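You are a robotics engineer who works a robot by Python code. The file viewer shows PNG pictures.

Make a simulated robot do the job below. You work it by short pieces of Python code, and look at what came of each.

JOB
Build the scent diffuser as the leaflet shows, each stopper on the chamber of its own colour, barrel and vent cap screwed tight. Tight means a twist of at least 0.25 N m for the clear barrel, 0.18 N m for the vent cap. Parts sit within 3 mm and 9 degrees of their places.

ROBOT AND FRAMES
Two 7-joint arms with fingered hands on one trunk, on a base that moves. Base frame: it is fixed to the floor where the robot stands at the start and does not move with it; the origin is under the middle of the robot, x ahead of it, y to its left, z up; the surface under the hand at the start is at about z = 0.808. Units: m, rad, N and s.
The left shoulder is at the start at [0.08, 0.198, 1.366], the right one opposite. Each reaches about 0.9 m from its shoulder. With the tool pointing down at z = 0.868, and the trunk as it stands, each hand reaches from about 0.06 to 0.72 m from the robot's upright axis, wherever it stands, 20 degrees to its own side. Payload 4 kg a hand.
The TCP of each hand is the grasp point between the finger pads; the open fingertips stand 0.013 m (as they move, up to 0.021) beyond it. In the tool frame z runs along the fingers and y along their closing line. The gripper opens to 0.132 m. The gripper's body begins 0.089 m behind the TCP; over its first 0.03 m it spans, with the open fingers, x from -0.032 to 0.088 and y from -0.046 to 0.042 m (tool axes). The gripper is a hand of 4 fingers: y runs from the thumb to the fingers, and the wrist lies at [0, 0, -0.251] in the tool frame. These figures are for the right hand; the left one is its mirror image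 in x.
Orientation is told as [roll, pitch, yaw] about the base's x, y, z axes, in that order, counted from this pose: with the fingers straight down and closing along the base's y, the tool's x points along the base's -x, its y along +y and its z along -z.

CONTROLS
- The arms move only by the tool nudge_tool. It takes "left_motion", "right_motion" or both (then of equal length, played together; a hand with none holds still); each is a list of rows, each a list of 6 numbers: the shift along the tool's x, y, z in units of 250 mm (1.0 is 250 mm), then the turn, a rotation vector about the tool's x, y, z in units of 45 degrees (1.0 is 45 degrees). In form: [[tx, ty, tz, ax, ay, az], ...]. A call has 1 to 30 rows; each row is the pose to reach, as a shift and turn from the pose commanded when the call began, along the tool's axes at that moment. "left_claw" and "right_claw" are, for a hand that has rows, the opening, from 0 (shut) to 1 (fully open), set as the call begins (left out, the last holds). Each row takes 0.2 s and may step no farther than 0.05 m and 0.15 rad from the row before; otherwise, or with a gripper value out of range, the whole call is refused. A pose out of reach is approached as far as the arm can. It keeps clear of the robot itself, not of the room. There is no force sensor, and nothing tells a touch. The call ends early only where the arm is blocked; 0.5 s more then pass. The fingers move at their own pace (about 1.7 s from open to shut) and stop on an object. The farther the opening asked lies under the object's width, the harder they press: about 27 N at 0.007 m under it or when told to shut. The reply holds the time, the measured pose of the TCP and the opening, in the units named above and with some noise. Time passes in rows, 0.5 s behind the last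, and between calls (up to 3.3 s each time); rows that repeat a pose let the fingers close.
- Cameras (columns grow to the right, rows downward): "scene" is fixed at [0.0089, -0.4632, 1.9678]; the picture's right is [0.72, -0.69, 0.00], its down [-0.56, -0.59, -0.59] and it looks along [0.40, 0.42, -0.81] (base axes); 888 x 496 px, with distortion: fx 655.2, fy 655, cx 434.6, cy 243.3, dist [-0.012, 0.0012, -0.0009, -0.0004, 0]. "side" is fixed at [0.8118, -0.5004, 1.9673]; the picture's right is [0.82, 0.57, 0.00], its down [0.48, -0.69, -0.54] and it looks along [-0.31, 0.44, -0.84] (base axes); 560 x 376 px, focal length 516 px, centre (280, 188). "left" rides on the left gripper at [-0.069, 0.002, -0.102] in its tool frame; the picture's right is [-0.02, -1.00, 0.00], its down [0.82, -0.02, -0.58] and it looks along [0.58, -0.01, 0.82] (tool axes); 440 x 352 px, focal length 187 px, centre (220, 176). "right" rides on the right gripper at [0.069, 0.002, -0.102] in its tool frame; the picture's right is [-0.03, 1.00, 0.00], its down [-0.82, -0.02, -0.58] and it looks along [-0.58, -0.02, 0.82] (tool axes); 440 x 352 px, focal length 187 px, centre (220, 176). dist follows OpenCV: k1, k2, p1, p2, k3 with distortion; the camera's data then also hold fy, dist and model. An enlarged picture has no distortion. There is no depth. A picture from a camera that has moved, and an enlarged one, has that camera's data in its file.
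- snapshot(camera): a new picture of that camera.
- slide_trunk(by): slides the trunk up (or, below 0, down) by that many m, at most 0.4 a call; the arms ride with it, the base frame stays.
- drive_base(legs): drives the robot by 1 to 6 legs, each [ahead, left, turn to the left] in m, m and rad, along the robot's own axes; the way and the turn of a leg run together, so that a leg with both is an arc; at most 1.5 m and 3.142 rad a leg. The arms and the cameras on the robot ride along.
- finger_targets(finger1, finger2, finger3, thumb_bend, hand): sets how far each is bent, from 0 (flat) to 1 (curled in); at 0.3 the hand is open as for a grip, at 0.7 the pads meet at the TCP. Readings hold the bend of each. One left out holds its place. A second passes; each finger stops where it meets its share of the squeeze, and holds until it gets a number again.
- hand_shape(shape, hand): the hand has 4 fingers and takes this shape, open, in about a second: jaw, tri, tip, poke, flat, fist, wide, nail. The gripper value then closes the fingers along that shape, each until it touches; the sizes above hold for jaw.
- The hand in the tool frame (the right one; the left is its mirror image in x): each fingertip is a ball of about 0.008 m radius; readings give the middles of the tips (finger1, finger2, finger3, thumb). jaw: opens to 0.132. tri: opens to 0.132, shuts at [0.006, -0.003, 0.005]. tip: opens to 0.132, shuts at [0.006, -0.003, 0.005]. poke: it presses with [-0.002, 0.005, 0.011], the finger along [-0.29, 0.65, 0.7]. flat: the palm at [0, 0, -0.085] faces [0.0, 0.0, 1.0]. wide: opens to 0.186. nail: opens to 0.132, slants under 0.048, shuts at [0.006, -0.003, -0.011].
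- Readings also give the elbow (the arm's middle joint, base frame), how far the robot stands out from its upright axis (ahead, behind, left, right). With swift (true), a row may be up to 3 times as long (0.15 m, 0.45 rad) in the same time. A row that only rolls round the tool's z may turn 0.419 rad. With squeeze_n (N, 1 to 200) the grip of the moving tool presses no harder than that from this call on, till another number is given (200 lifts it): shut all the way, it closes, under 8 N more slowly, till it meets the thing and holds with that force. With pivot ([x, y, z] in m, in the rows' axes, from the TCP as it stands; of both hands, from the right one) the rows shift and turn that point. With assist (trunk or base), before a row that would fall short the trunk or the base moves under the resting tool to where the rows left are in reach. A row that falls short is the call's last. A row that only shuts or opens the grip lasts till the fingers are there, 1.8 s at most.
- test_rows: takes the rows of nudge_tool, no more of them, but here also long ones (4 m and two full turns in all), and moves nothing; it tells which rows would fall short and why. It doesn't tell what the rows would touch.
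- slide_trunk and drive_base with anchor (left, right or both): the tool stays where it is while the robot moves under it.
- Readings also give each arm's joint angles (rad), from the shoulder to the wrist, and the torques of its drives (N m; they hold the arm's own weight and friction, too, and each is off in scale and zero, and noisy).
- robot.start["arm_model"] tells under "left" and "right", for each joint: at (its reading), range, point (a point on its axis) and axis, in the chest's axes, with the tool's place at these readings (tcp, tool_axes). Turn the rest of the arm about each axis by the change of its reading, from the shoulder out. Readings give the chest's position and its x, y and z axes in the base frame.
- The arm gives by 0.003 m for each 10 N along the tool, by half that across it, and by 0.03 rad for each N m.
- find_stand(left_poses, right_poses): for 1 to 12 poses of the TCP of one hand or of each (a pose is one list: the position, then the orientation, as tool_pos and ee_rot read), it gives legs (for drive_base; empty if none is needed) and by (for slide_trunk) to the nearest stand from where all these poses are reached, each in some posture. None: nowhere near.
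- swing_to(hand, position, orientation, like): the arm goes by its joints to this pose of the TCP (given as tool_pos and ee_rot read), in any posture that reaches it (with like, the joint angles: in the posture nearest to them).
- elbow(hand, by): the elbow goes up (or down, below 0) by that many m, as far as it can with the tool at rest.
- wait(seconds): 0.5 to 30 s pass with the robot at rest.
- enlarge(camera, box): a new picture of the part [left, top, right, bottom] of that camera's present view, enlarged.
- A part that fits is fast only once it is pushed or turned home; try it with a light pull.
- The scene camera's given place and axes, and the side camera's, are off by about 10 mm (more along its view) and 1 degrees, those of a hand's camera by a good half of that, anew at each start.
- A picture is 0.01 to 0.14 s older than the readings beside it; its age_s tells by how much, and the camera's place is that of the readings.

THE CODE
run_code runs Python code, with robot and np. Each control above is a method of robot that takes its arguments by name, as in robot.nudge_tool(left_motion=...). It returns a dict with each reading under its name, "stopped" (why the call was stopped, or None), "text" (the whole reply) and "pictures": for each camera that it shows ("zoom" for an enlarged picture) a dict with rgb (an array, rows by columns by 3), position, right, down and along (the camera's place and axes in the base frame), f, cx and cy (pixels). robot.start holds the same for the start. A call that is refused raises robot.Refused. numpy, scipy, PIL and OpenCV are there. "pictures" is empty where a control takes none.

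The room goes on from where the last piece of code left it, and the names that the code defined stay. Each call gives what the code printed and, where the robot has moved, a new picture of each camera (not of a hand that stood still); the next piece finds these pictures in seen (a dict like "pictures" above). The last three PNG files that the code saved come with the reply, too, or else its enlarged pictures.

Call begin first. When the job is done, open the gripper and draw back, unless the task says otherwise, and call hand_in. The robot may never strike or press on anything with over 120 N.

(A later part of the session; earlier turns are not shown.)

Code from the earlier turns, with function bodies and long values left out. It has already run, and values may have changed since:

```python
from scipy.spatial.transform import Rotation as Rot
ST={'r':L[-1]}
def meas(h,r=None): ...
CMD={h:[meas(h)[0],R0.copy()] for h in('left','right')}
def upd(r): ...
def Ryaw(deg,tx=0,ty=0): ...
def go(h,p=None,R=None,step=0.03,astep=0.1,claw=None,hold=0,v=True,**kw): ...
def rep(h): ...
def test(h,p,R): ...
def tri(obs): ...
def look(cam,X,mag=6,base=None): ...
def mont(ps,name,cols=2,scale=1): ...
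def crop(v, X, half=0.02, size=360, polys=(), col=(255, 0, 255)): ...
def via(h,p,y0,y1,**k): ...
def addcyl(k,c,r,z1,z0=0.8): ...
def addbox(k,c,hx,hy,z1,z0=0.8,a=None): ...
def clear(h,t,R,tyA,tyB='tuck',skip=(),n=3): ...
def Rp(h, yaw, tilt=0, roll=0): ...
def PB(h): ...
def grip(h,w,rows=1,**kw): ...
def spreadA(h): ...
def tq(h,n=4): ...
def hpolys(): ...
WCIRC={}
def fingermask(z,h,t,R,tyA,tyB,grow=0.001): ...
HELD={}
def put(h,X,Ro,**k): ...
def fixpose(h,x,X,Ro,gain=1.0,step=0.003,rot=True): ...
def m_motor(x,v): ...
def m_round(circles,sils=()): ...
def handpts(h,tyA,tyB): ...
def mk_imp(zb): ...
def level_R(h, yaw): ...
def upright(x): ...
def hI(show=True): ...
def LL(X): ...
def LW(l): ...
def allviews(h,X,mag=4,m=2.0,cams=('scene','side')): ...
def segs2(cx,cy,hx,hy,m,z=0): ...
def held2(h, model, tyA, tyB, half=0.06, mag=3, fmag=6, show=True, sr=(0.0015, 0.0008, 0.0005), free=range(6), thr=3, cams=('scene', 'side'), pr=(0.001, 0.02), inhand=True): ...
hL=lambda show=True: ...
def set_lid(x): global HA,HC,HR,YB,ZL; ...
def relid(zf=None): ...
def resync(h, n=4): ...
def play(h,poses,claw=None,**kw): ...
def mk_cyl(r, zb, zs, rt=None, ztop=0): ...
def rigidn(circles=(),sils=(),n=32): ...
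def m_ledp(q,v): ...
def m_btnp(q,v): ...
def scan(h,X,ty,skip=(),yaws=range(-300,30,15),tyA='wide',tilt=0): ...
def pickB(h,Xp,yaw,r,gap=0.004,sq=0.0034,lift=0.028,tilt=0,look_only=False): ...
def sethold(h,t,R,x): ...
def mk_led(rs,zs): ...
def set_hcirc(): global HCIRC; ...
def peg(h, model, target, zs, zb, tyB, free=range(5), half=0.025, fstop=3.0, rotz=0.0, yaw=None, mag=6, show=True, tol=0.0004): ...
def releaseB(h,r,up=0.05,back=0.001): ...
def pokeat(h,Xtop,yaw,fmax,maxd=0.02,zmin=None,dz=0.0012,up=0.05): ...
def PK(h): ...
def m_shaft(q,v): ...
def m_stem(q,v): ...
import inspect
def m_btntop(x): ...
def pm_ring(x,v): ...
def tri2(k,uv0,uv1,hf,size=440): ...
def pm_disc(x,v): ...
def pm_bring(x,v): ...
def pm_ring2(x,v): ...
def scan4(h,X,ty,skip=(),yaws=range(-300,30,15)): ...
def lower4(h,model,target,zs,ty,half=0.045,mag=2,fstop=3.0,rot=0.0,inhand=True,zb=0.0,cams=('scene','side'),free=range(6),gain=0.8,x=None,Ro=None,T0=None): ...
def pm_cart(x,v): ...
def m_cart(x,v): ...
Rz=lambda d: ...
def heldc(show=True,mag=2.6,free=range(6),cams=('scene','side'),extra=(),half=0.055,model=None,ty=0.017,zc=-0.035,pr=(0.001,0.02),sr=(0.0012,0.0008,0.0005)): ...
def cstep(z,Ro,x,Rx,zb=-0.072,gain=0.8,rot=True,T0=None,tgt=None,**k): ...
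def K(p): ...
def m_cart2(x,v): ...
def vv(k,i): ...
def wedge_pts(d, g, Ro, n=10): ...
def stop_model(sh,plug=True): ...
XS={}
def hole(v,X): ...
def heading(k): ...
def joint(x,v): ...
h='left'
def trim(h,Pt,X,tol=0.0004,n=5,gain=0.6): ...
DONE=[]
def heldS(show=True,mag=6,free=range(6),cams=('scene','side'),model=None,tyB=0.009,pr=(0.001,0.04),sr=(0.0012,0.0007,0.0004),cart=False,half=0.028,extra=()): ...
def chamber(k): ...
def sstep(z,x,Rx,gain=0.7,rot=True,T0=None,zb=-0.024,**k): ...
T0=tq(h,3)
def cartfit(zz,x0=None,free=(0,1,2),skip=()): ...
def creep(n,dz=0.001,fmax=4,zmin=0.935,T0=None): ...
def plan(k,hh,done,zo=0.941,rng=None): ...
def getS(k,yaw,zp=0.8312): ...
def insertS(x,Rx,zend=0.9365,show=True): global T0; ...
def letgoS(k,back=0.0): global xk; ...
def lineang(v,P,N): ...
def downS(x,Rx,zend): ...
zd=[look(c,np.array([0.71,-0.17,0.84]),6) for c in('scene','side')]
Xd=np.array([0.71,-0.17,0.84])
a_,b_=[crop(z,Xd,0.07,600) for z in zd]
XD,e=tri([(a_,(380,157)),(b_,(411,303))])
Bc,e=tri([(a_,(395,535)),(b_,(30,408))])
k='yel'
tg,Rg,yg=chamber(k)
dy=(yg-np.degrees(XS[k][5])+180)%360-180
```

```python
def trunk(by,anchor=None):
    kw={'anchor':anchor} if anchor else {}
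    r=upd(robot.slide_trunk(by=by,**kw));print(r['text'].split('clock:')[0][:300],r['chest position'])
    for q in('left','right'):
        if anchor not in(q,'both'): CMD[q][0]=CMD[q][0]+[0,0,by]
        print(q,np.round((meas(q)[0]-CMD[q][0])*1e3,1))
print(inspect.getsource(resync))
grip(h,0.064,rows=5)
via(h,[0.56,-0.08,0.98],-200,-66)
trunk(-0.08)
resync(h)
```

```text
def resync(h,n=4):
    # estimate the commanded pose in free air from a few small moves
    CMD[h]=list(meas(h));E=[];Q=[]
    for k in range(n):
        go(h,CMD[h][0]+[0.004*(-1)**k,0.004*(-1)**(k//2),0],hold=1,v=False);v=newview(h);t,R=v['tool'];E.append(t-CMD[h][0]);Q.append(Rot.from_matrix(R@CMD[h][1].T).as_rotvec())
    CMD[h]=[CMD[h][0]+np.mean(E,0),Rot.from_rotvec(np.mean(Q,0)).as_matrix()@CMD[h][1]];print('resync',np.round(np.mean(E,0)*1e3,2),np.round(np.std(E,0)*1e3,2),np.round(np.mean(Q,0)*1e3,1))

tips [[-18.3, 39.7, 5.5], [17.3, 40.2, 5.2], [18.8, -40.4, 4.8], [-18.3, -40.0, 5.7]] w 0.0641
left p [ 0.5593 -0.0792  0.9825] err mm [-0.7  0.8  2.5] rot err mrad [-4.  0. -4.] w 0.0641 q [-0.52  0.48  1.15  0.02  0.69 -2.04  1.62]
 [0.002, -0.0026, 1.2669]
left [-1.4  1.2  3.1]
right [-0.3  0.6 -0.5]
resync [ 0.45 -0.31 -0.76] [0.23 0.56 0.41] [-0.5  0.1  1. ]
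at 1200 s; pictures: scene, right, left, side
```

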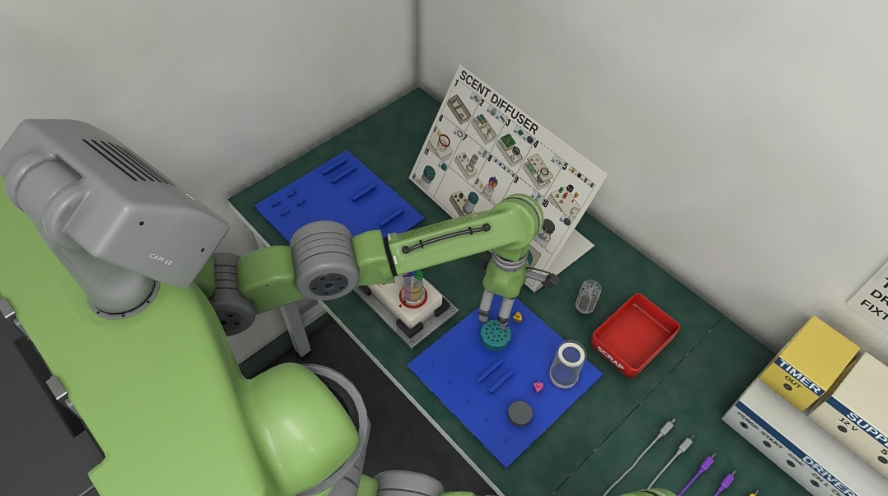

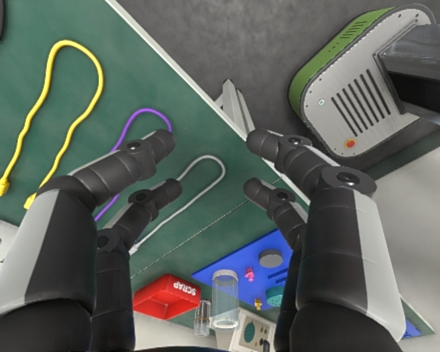

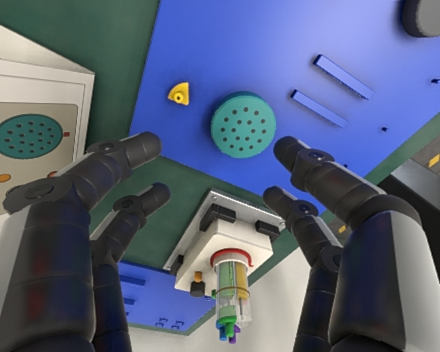

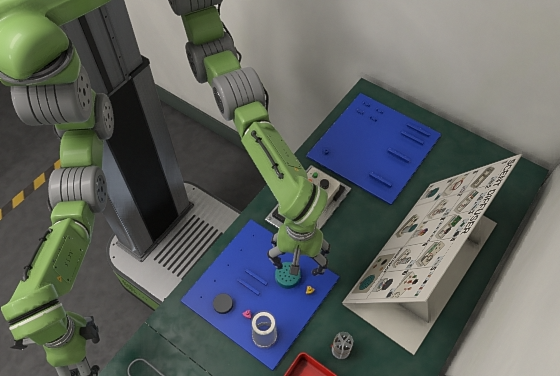

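```python
TYA=0.04
_fm=fingermask
def fingermask(z,h,t,R,tyA,tyB,grow=0.001): return _fm(z,h,t,R,TYA if tyA=='wide' else tyA,tyB,grow)
R=Rp(h,-67);print(test(h,np.r_[XS[k][:2],0.8312]-R@PB(h),R)[:300],clear(h,np.r_[XS[k][:2],0.8312]-R@PB(h),R,0.04,0.016,skip=[k,k+'b']))
x,Rx,zz=getS(k,-67);WCIRC.pop(k);rep(h)
```

```text
every row is in reach
left fingertips at the last pose, as now bent (base frame): [[0.654, -0.11, 0.831], [0.64, -0.077, 0.831], [0.566, -0.109, 0.831], [0.581, -0.143, 0.831]] [(6.0, 'cap'), (12.1, 'leaf'), (14.2, 'matR')]
 trim [-0.34 -0.84  0.28]
 trim [-0.09 -0.68 -0.32]
 trim [-0.24  0.8  -0.12]
 trim [-0.2   0.34 -0.32]
tips [[-18.3, 39.7, 5.5], [17.8, 9.7, 5.3], [18.5, -10.1, 4.4], [-18.3, -40.0, 5.7]] [0.5, 0.68, 0.69, 0.51]
held [603.24 -92.11 853.14] lean [2.91 0.39] yaw 328.84 | in hand [18.13  0.36  3.47] d [-0.39  2.89 -1.1 ] lag [ 0.74  0.81 -0.39]
left p [ 0.6108 -0.1092  0.8575] err mm [1.5 0.5 0.6] rot err mrad [ 5. -1.  3.] w 0.0655 q [-0.52  0.9   0.44  0.26  0.63 -1.95  1.57]
at 1211 s; pictures: scene, left, side, a.png
```

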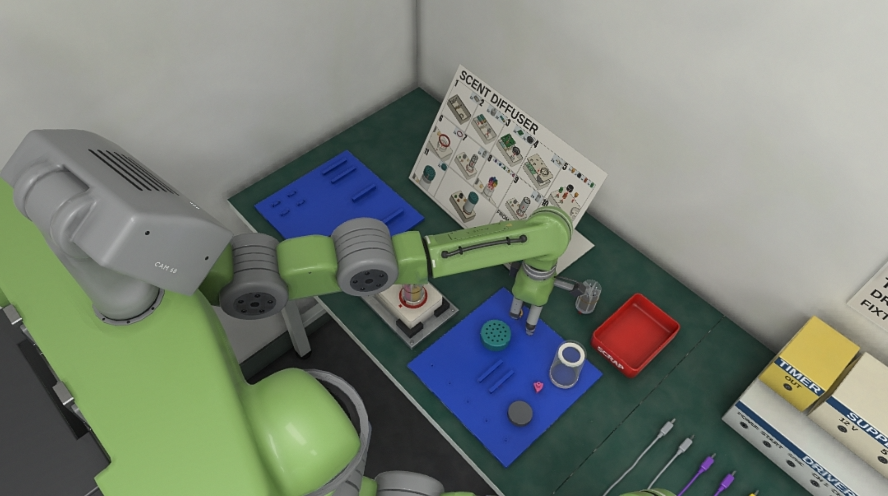

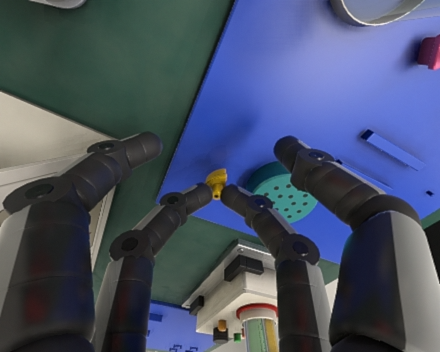

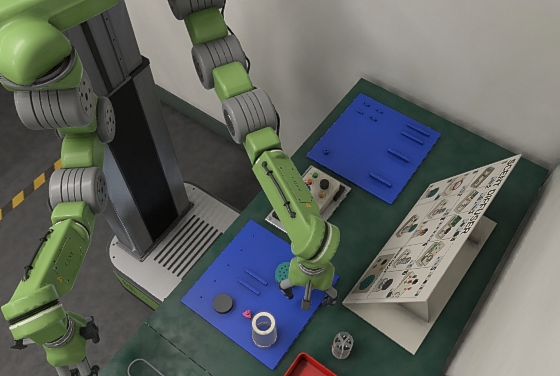

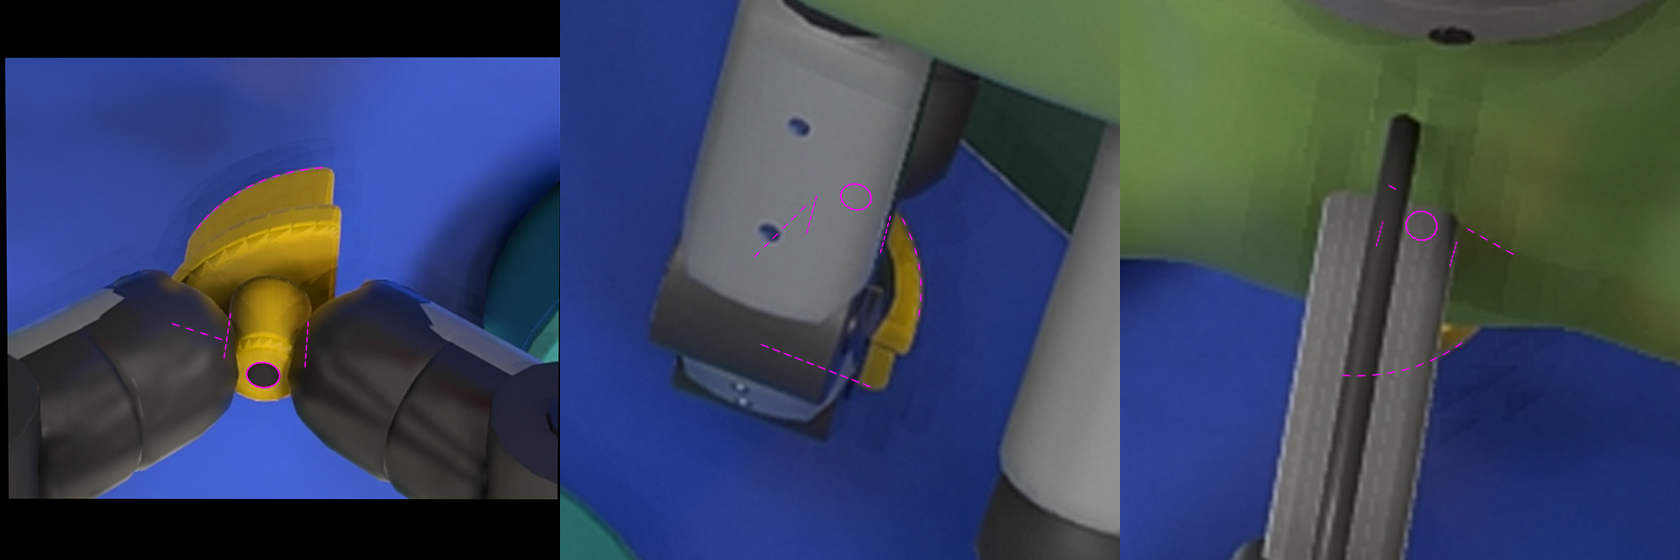

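```python
go(h,CMD[h][0]+[-0.03,0.02,0.05],step=0.01,v=False)
trunk(0.08)
put(h,np.r_[tg[:2],0.985],Rg,step=0.02)
put(h,np.r_[tg[:2],0.964],Rg,step=0.005,hold=2,v=False)
x,Rx,zz=heldS(cart=False,half=0.03,mag=5)
```

```text
[0.0029, -0.0016, 1.3219]
left [ 0.9  0.4 -0.7]
right [ 0.5  0.6 -1.1]
left p [0.4497 0.0519 0.9891] err mm [0.2 0.5 0.5] rot err mrad [-1.  1.  1.] w 0.0655 q [-0.35 -0.42  1.53  0.93  1.18 -2.69  0.55]
held [464.2   61.68 963.87] lean [ 0.13 -0.03] yaw 249.99 | in hand [18.06  0.44  3.44] d [ 0.04  0.   -0.5 ] lag [-0.39  0.44 -0.13]
at 1219 s; pictures: scene, right, left, side, a.png
```

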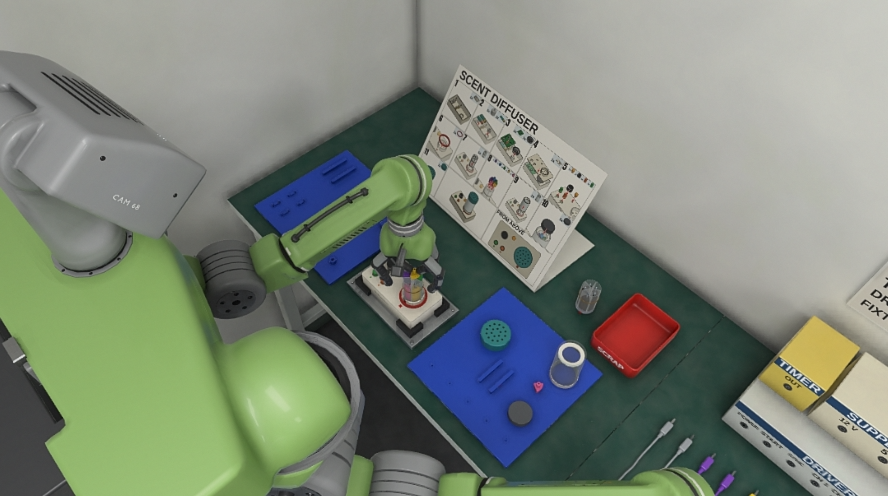

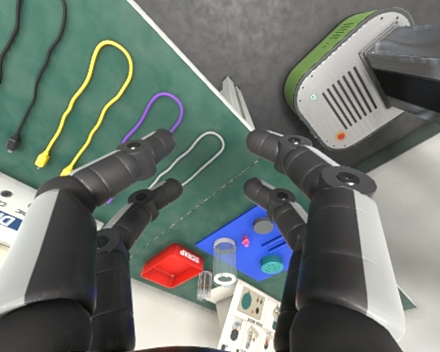

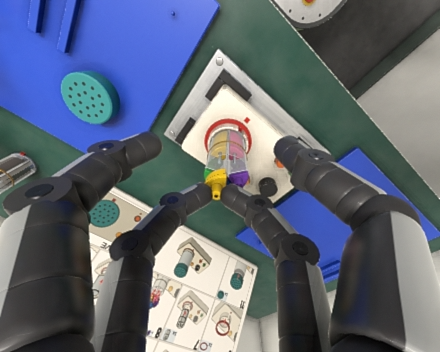

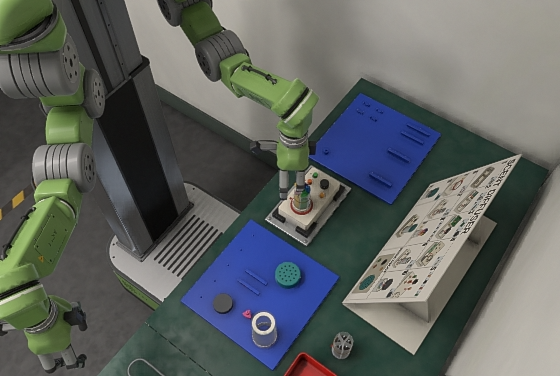

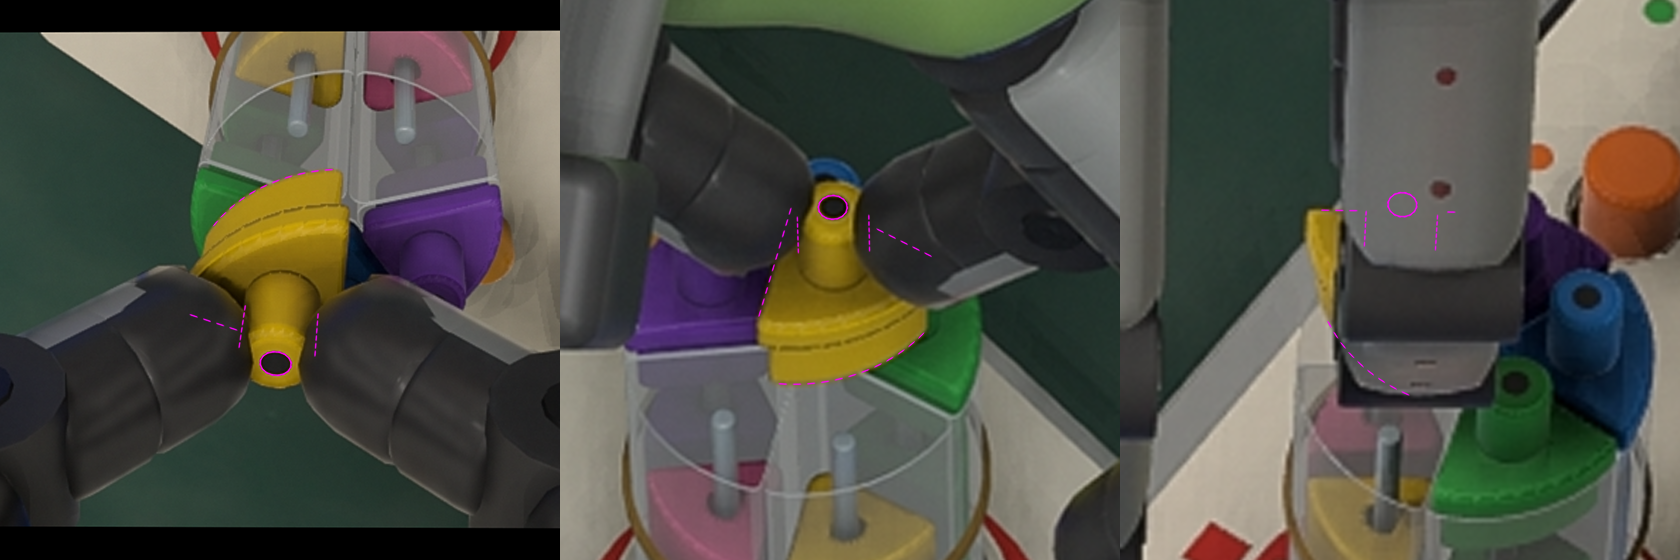

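```python
def insertT(x,Rx,zend):
    global T0
    kw=dict(rot=False,free=range(3),mag=5)
    x,Rx,Fz=sstep(0.953,x,Rx,show=False,**kw)
    x,Rx,Fz=sstep(0.949,x,Rx,show=False,**kw)
    T0=tq(h,3)
    for i in range(5):
        x,Rx,Fz=sstep(0.9472,x,Rx,gain=0.5,T0=T0,**kw)
        if np.linalg.norm((x[:3]-0.024*Rx[:,2]-tg)[:2])<0.00045: break
    else: print('not centred');return x,Rx
    return downS(x,Rx,zend)
x,Rx=insertT(x,Rx,0.9403)
```

```text
held [464.87  61.02 953.12] lean [ 0.17 -0.08] yaw 250.01 | in hand [18.01  0.36  3.36] d [0. 0. 0.] lag [ 0.05 -0.02 -0.09]
   z 953.0 end off [ 0.18 -0.28] dyaw -0.4 F [0. 0. 0.]
held [464.81  61.76 948.42] lean [ 0.19 -0.04] yaw 249.99 | in hand [18.23  0.42  3.7 ] d [0. 0. 0.] lag [-0.11  0.48 -0.32]
   z 949.0 end off [0.11 0.45] dyaw -0.4 F [0. 0. 0.]
held [465.12  61.53 947.75] lean [ 0.18 -0.03] yaw 249.99 | in hand [18.22  0.4   3.67] d [0. 0. 0.] lag [0.28 0.45 0.2 ]
   z 947.2 end off [0.43 0.21] dyaw -0.4 F [-0.   0.2 -0.2]
held [464.36  61.69 947.56] lean [ 0.1  -0.03] yaw 249.99 | in hand [17.88  0.33  3.18] d [0. 0. 0.] lag [0.06 0.84 0.05]
   z 947.2 end off [-0.3   0.37] dyaw -0.5 F [-1.5  0.4  0.5]
held [464.74  61.56 946.69] lean [ 0.15 -0.05] yaw 249.99 | in hand [18.05  0.37  3.46] d [0. 0. 0.] lag [ 0.13  0.84 -0.17]
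   z 947.2 end off [0.06 0.25] dyaw -0.5 F [-0.6  0.2  0.2]
held [464.2   60.65 945.07] lean [ 0.13 -0.05] yaw 249.99 | in hand [18.12  0.42  3.51] d [0. 0. 0.] lag [-0.49  0.01  0.06]
   z 944.9 end off [-0.47 -0.66] dyaw -0.4 F [-0.1  0.1 -0.2]
held [464.6   60.91 943.25] lean [ 0.19 -0.08] yaw 249.98 | in hand [17.63  0.43  2.99] d [0. 0. 0.] lag [ 0.17  0.33 -0.29]
   z 943.1 end off [-0.1 -0.4] dyaw -0.5 F [-0.2  0.1 -0.2]
held [464.6   61.74 941.18] lean [ 0.14 -0.03] yaw 249.99 | in hand [18.13  0.45  3.58] d [0. 0. 0.] lag [-0.28  0.8   0.18]
   z 941.3 end off [-0.08  0.42] dyaw -0.5 F [-0.3  0.2  0.1]
held [464.54  61.03 940.98] lean [ 0.13 -0.04] yaw 249.98 | in hand [17.52  0.49  2.85] d [0. 0. 0.] lag [0.11 0.56 0.12]
   z 940.3 end off [-0.13 -0.29] dyaw -0.5 F [ 0.2  0.1 -0.2]
at 1230 s; pictures: scene, left, side, a.png
```

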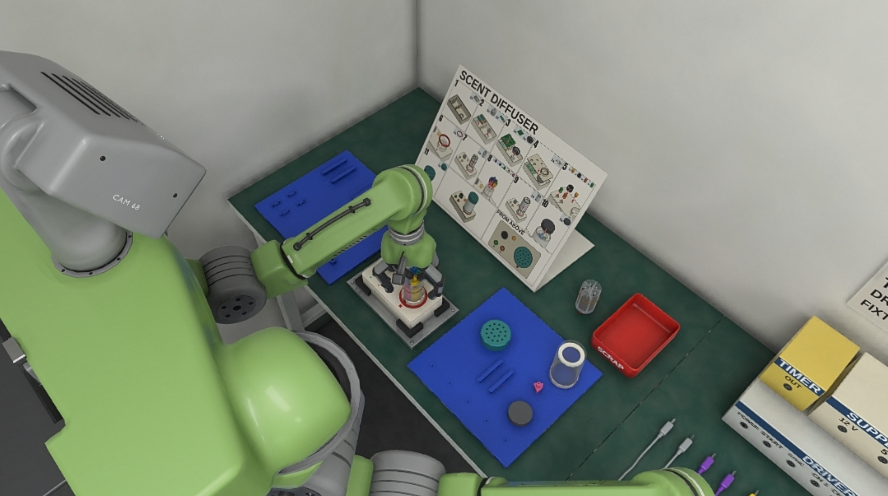

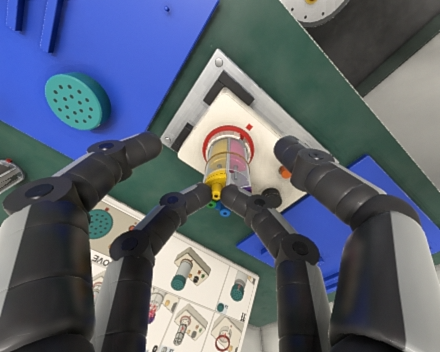

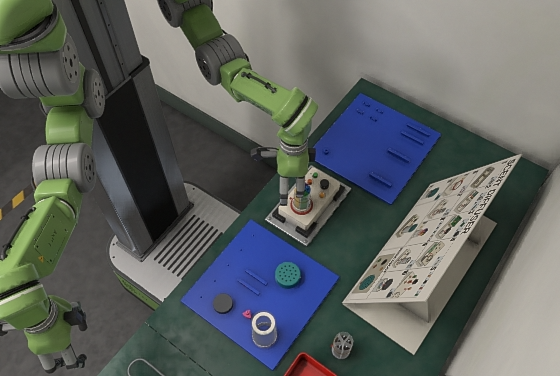

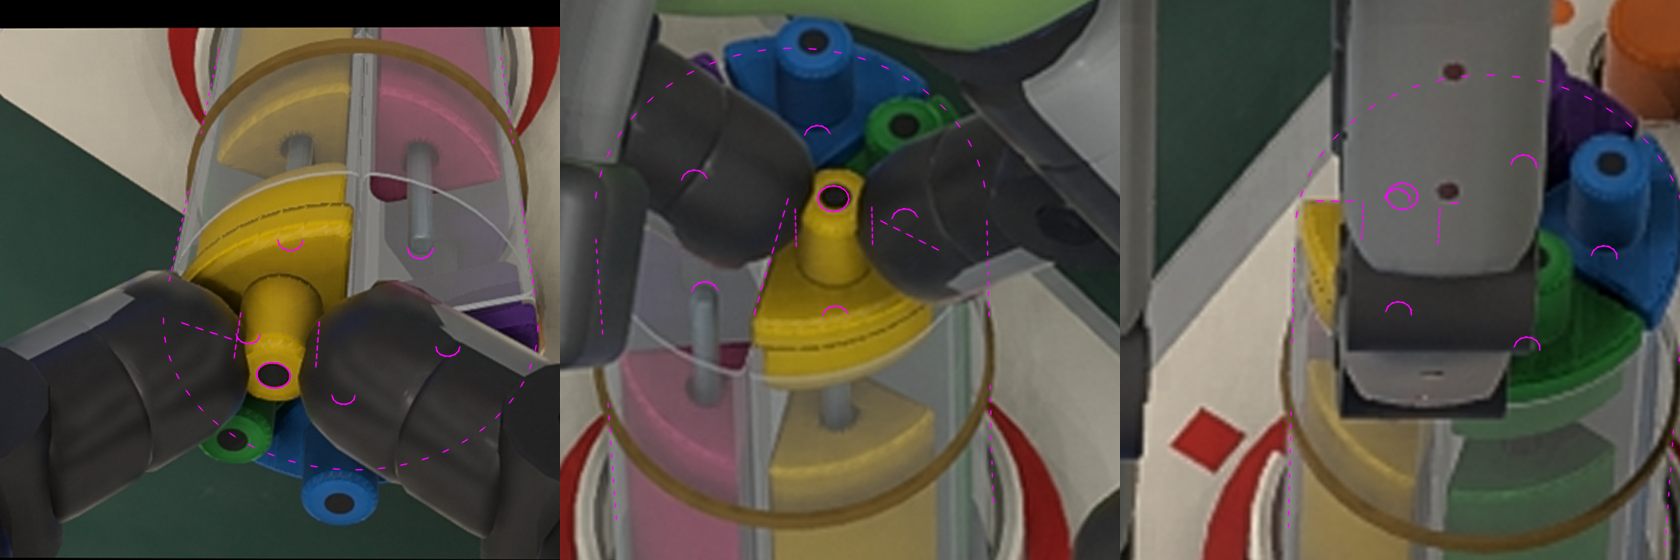

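```python
letgoS(k)
```

```text
fit [ 468.43   72.21  922.23  -15.5    -1.51 3123.75] n [59, 49, 56] inl 0.59
cartridge moved [-0.03  0.04 -0.23  0.    0.    9.4 ]
pur [-0.34  0.32  0.13]
blue [-0.03  0.16  0.03]
grn [-0.07 -0.07  0.12]
yel [-0.41 -0.1   0.01]
at 1234 s; pictures: scene, left, side, b.png
```

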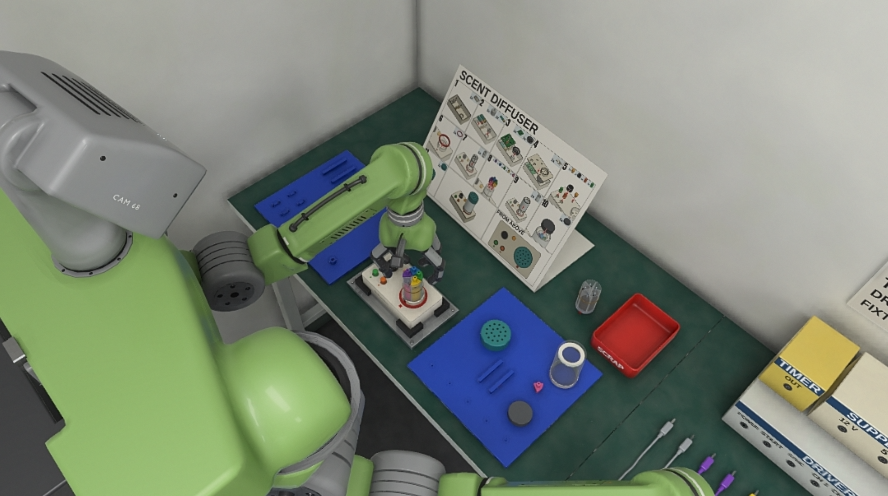

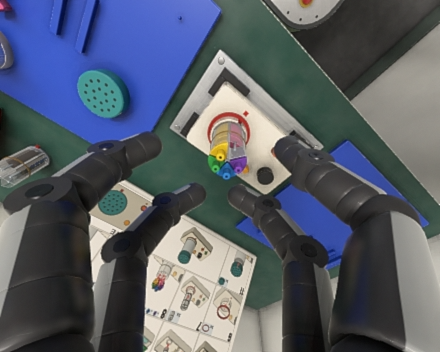

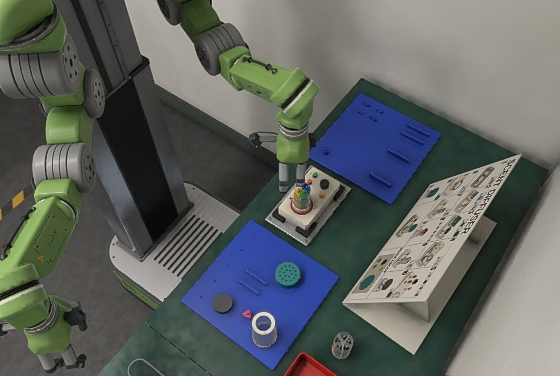

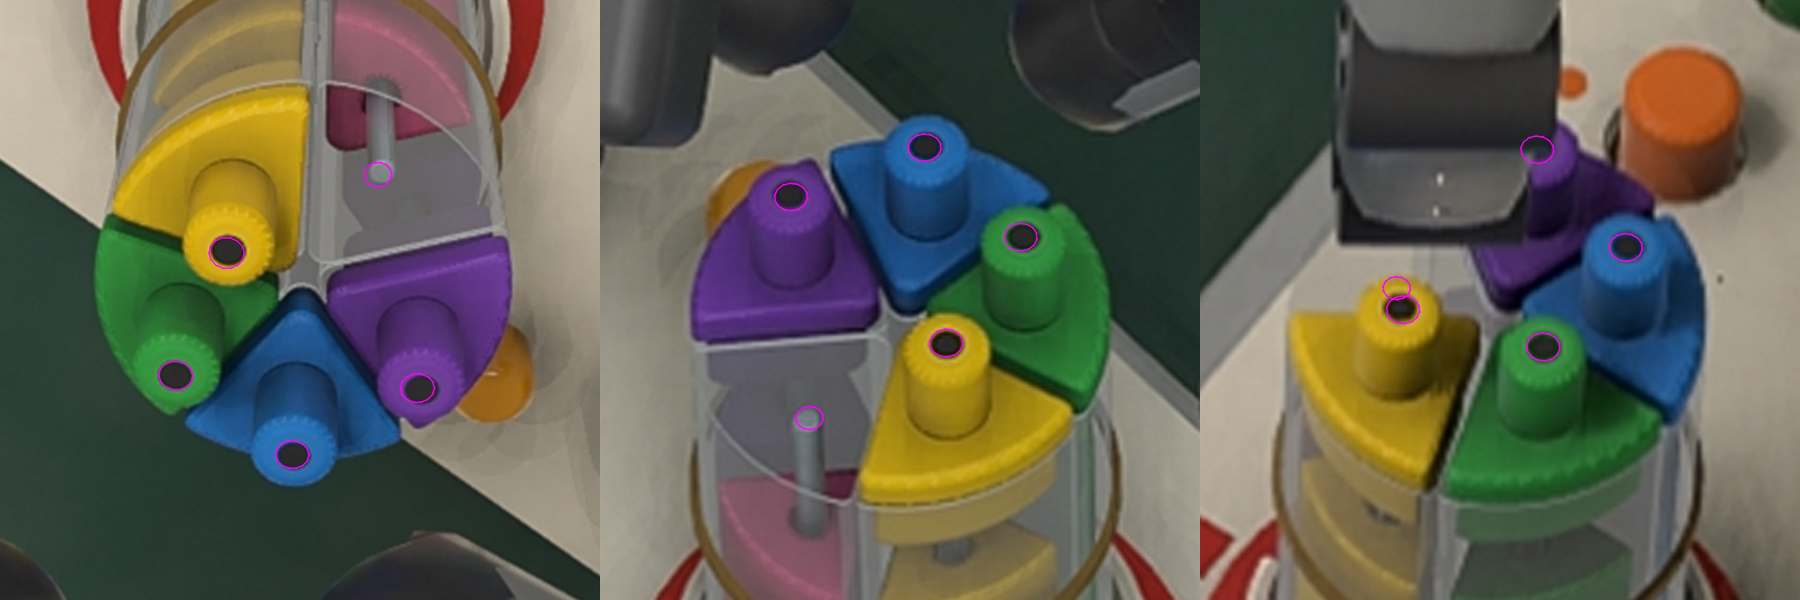

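```python
addcyl('knyel',chamber('yel')[0][:2],0.0038,0.9362)
k='pink';tg,Rg,yg=chamber(k);dy=(yg-np.degrees(XS[k][5])+180)%360-180;yp=np.degrees(XS[k][5])-90-360;print(yp,yp+dy)
R=Rp(h,yp);print(clear(h,np.r_[XS[k][:2],0.8312]-R@PB(h),R,0.04,0.016,skip=[k,k+'b']),clear(h,np.r_[XS[k][:2],0.8312]-R@PB(h),R,'wide',0.016,skip=[k,k+'b']))
spreadA(h);TYA='wide'
go(h,[0.47,-0.10,1.0],Ryaw(yp),v=False);go(h,[0.49,-0.20,0.99])
trunk(-0.08)
x,Rx,zz=getS(k,yp,zp=0.8316);WCIRC.pop(k);rep(h)
```

```text
-172.52691183513218 -271.0202718696946
[(12.7, 'railR1'), (14.2, 'matR'), (16.1, 'foam')] [(14.2, 'matR'), (20.6, 'barrel'), (24.4, 'railR0')]
left p [ 0.4899 -0.2005  0.9899] err mm [-0.1 -0.5 -0.1] rot err mrad [8. 7. 1.] w 0.1903 q [-0.77  0.59  0.82  0.42  0.85 -2.31  0.18]
 [0.0013, -0.0028, 1.2551]
left [-0.4 -0.1  0.2]
right [-0.3  0.4 -0.1]
 trim [0.54 0.22 0.51]
 trim [ 0.51  0.45 -0.32]
 trim [ 0.58  0.4  -0.68]
 trim [-0.24 -0.48 -0.4 ]
 trim [-0.21 -0.38 -0.31]
tips [[-18.0, 103.5, -13.1], [17.4, 10.2, 4.6], [18.6, -9.5, 5.2], [-19.0, -103.2, -13.3]] [0.0, 0.69, 0.69, 0.26]
held [ 518.14 -222.16  853.82] lean [-0.75  1.87] yaw 277.26 | in hand [17.7   0.13  2.53] d [-1.87 -0.67 -0.22] lag [-0.73 -0.12 -0.44]
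left p [ 0.4997 -0.2235  0.8562] err mm [-1.6  0.7 -0.6] rot err mrad [2. 0. 1.] w 0.1918 q [-0.79  0.76  0.49  0.43  0.7  -2.06  0.04]
at 1252 s; pictures: scene, right, left, side, a.png
```

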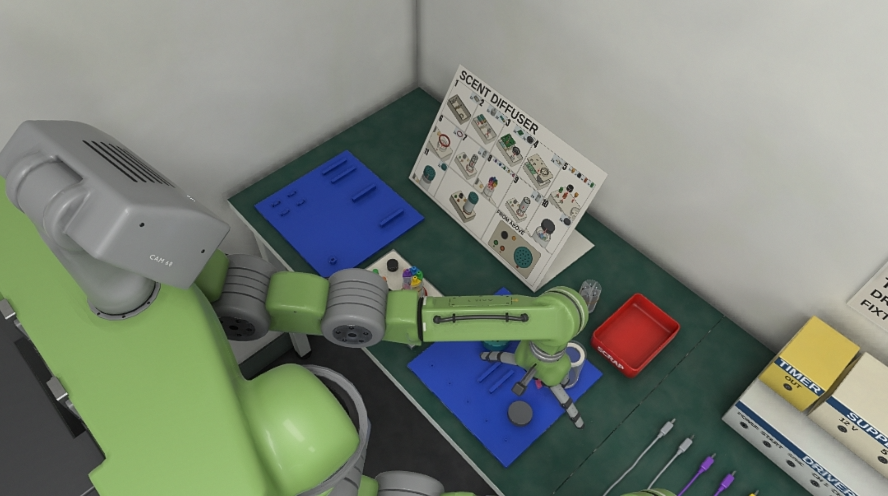

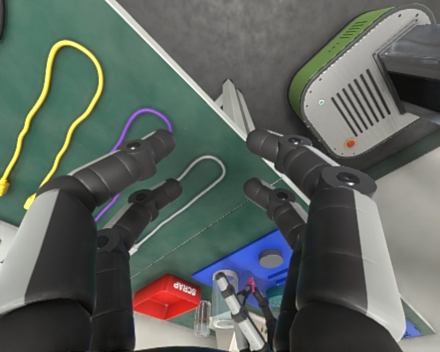

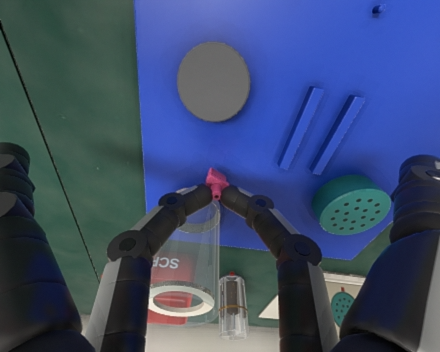

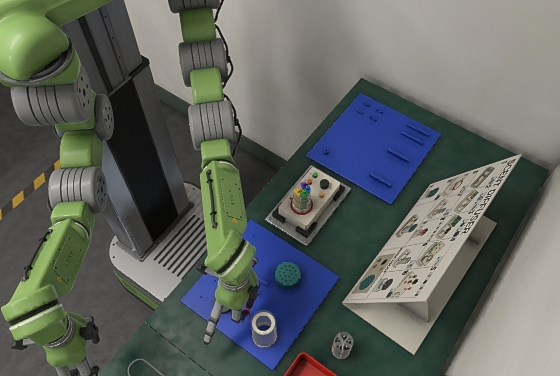

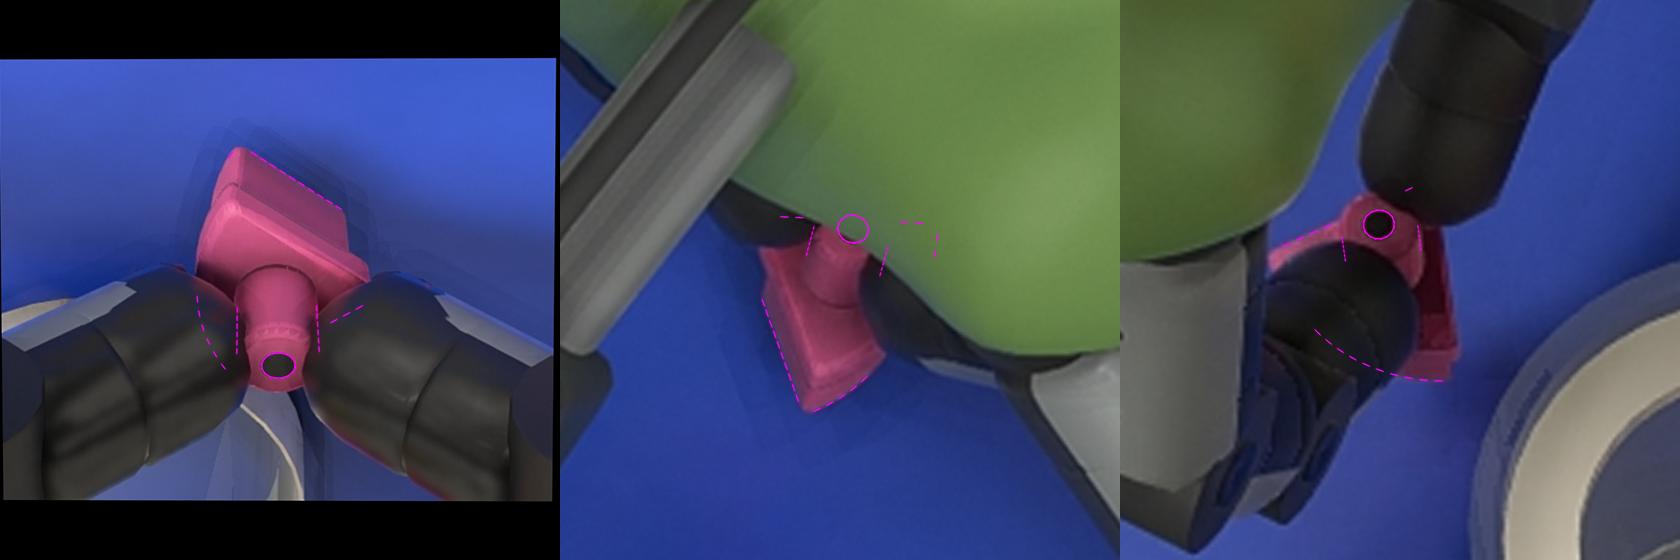

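```python
go(h,CMD[h][0]+[0,0,0.02],step=0.01,v=False);go(h,CMD[h][0]+[-0.02,0.02,0.03],step=0.01,v=False)
trunk(0.08)
put(h,np.r_[0.47,-0.07,0.985],Rz(yg+45),step=0.02,v=False)
put(h,np.r_[tg[:2],0.985],Rg,step=0.02)
put(h,np.r_[tg[:2],0.966],Rg,step=0.005,hold=2,v=False)
x,Rx,zz=heldS(cart=False,half=0.03,mag=5)
Pt,Rt=HELD[h];R=Rg@Rt.T
for zo in(0.9415,0.9425,0.9435): print(zo,[clear(h,np.r_[tg[:2],zo]-R@Pt,R,'wide',ty,skip=('cartin',),n=2) for ty in(0.010,0.0125)])
```

```text
[0.0034, -0.0045, 1.3284]
left [-0.8  0.7 -1.1]
right [-0.1 -0.2 -1.3]
left p [0.4568 0.0893 0.9874] err mm [-0.4 -0.8 -0.3] rot err mrad [-0. -1.  3.] w 0.1918 q [-0.29 -0.41  1.39  1.05  1.09 -2.66 -1.76]
held [455.94  72.72 966.34] lean [-3.45  0.02] yaw 179.17 | in hand [17.41  0.36  2.26] d [-0.13 -3.35 -0.07] lag [-0.85  0.02  0.12]
0.9415 [[(-0.7, 'knyel'), (-0.4, 'kngrn')], [(-1.7, 'kngrn'), (-1.2, 'knblue')]]
0.9425 [[(-0.3, 'knyel'), (0.2, 'kngrn')], [(-1.1, 'kngrn'), (-0.6, 'knblue')]]
0.9435 [[(0.1, 'knyel'), (0.9, 'kngrn')], [(-0.4, 'kngrn'), (0.0, 'knblue')]]
at 1262 s; pictures: scene, right, left, side, a.png
```

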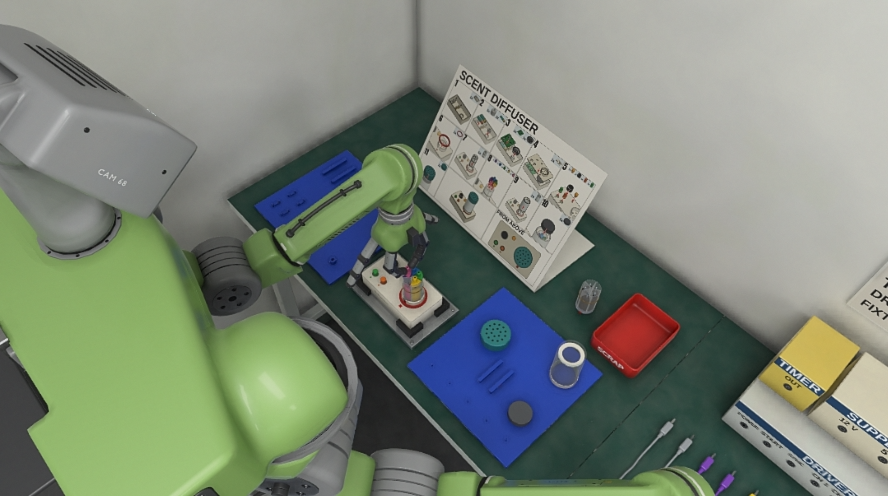

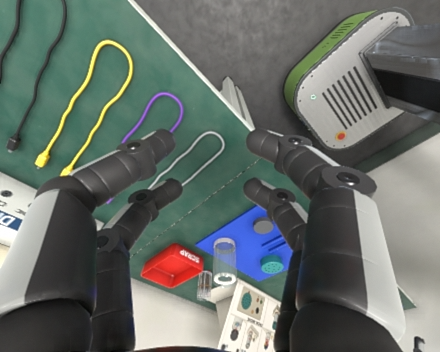

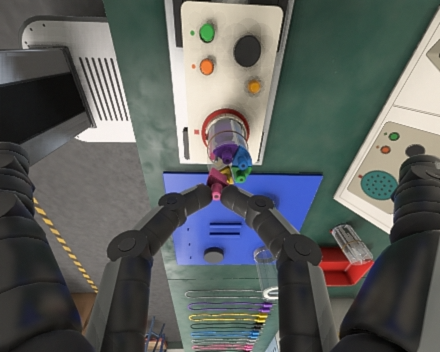

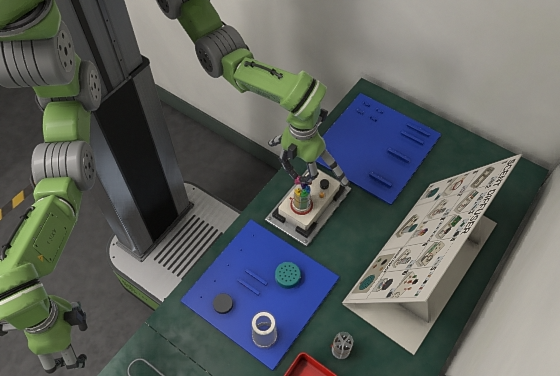

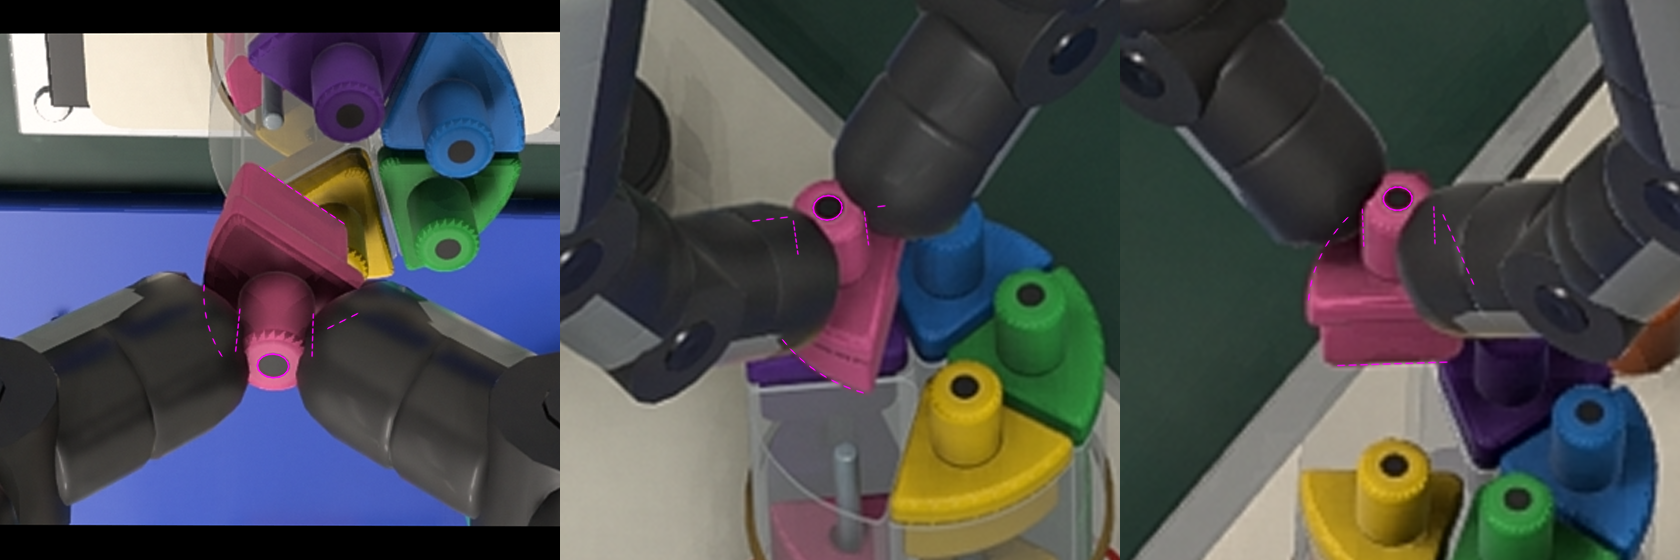

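```python
x,Rx,Fz=sstep(0.962,x,Rx,mag=5,show=False)
upd(robot.wait(seconds=2))
x,Rx,zz=heldS(half=0.03,mag=5,show=False)
x,Rx,Fz=sstep(0.955,x,Rx,mag=5)
```

```text
held [456.59  72.91 962.17] lean [0.   0.09] yaw 178.36 | in hand [17.09  0.43  1.96] d [-0.19 -0.05 -0.31] lag [-0.74  0.1   0.01]
   z 962.0 end off [-0.35  0.46] dyaw -0.6 F [0. 0. 0.]
held [456.5   72.74 962.44] lean [-0.33  0.18] yaw 178.36 | in hand [17.28  0.41  2.14] d [-0.1  -0.25  0.03] lag [-0.83  0.12  0.48]
held [456.34  72.12 954.78] lean [-0.38 -0.75] yaw 178.84 | in hand [17.3   0.67  2.06] d [ 0.87 -0.18 -0.07] lag [-1.02 -0.25  0.13]
   z 955.0 end off [-0.43  0.02] dyaw -0.1 F [0. 0. 0.]
at 1266 s; pictures: scene, left, side, a.png
```

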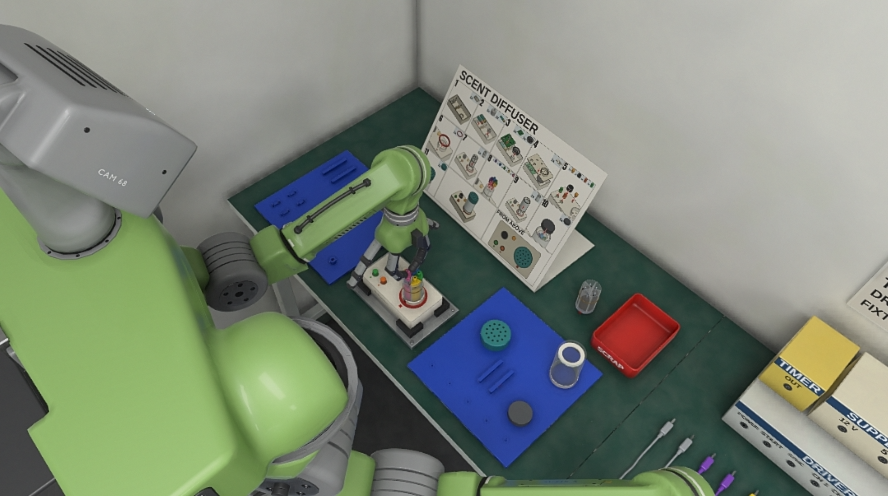

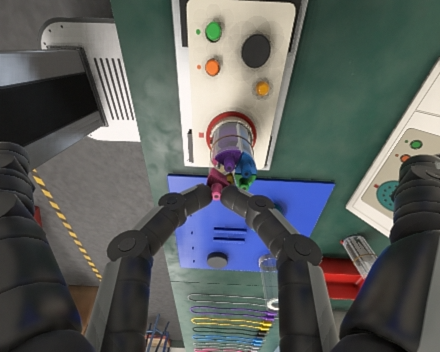

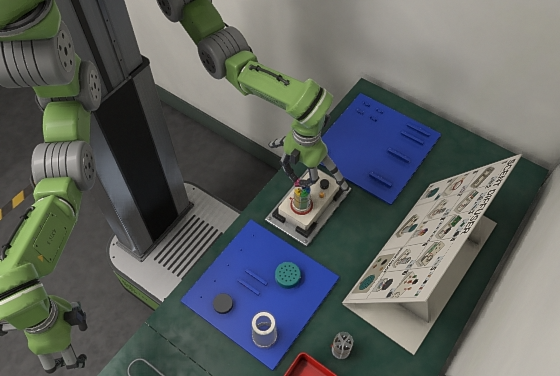

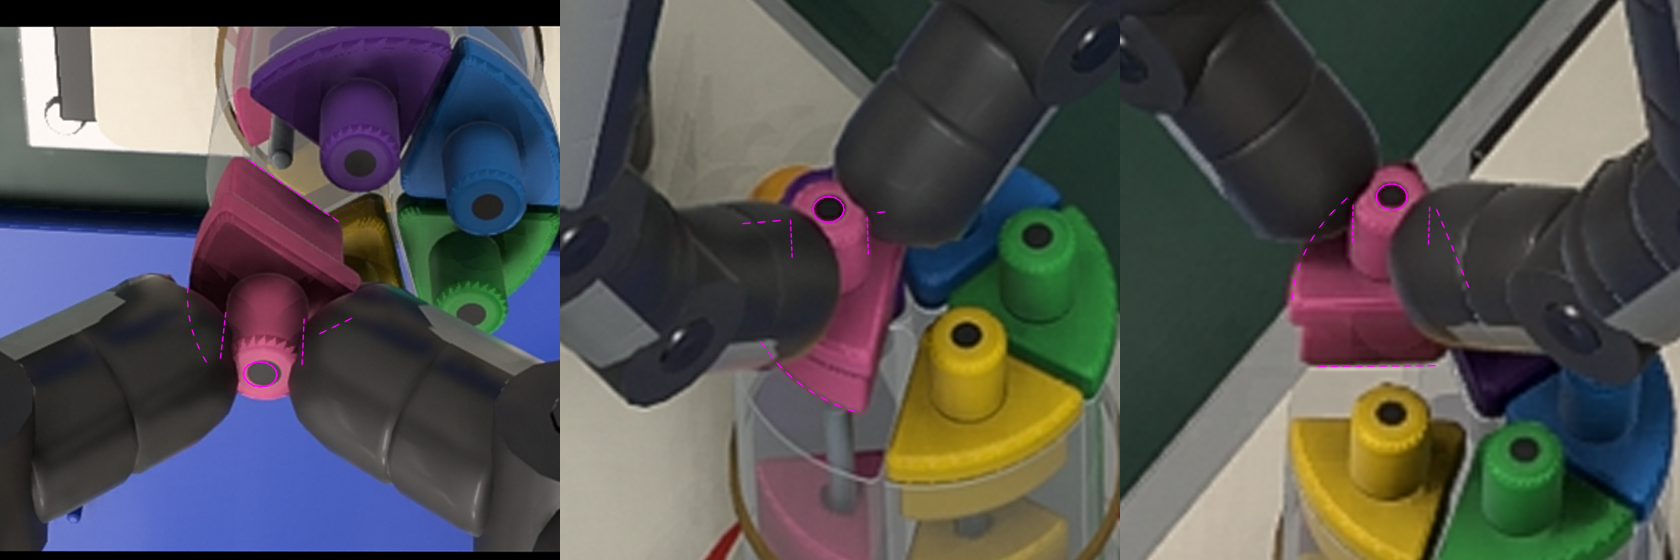

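```python
HELD[h]=(HELD[h][0],CMD[h][1].T@Rot.from_euler('x',-0.4,degrees=True).as_matrix()@CMD[h][1]@HELD[h][1])
x,Rx=insertT(x,Rx,0.9424)
```

```text
held [456.98  71.86 953.56] lean [-0.37 -0.24] yaw 178.82 | in hand [17.44  0.63  2.29] d [0. 0. 0.] lag [-0.72 -0.35  0.89]
   z 953.0 end off [ 0.2  -0.45] dyaw -0.2 F [0. 0. 0.]
held [456.27  72.28 948.6 ] lean [-0.36 -0.3 ] yaw 178.82 | in hand [17.36  0.66  2.24] d [0. 0. 0.] lag [-1.26 -0.33  0.46]
   z 949.0 end off [-0.51 -0.01] dyaw -0.2 F [0. 0. 0.]
held [457.19  72.92 947.31] lean [-0.39 -0.31] yaw 178.8 | in hand [17.26  0.63  2.06] d [0. 0. 0.] lag [-0.62  0.21  0.39]
   z 947.2 end off [0.42 0.64] dyaw -0.2 F [ 0.8 -0.  -0.5]
held [456.32  72.73 946.88] lean [-0.38 -0.28] yaw 178.83 | in hand [17.26  0.84  2.23] d [0. 0. 0.] lag [-1.08  0.33  0.22]
   z 947.2 end off [-0.45  0.44] dyaw -0.1 F [-0.5  0.   0. ]
held [456.65  72.65 947.13] lean [-0.38 -0.27] yaw 178.83 | in hand [17.29  0.77  2.24] d [0. 0. 0.] lag [-1.05  0.5   0.16]
   z 947.2 end off [-0.13  0.35] dyaw -0.1 F [-0.   0.1 -0.2]
held [456.89  72.54 945.49] lean [-0.36 -0.34] yaw 178.79 | in hand [17.25  0.67  2.24] d [0. 0. 0.] lag [-0.93  0.46  0.34]
   z 945.3 end off [0.11 0.27] dyaw -0.2 F [ 0.6 -0.1 -0.6]
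held [457.07  72.25 944.  ] lean [-0.36 -0.38] yaw 178.79 | in hand [17.37  0.76  2.17] d [0. 0. 0.] lag [-0.63  0.37  0.75]
   z 943.5 end off [ 0.29 -0.  ] dyaw -0.2 F [ 0.2 -0.1 -0.2]
held [456.87  72.65 941.72] lean [-0.35 -0.29] yaw 178.85 | in hand [17.28  0.67  2.14] d [0. 0. 0.] lag [-0.85  0.68  0.01]
   z 942.4 end off [0.09 0.37] dyaw -0.1 F [ 0.3 -0.  -0.2]
at 1274 s; pictures: scene, left, side, a.png
```

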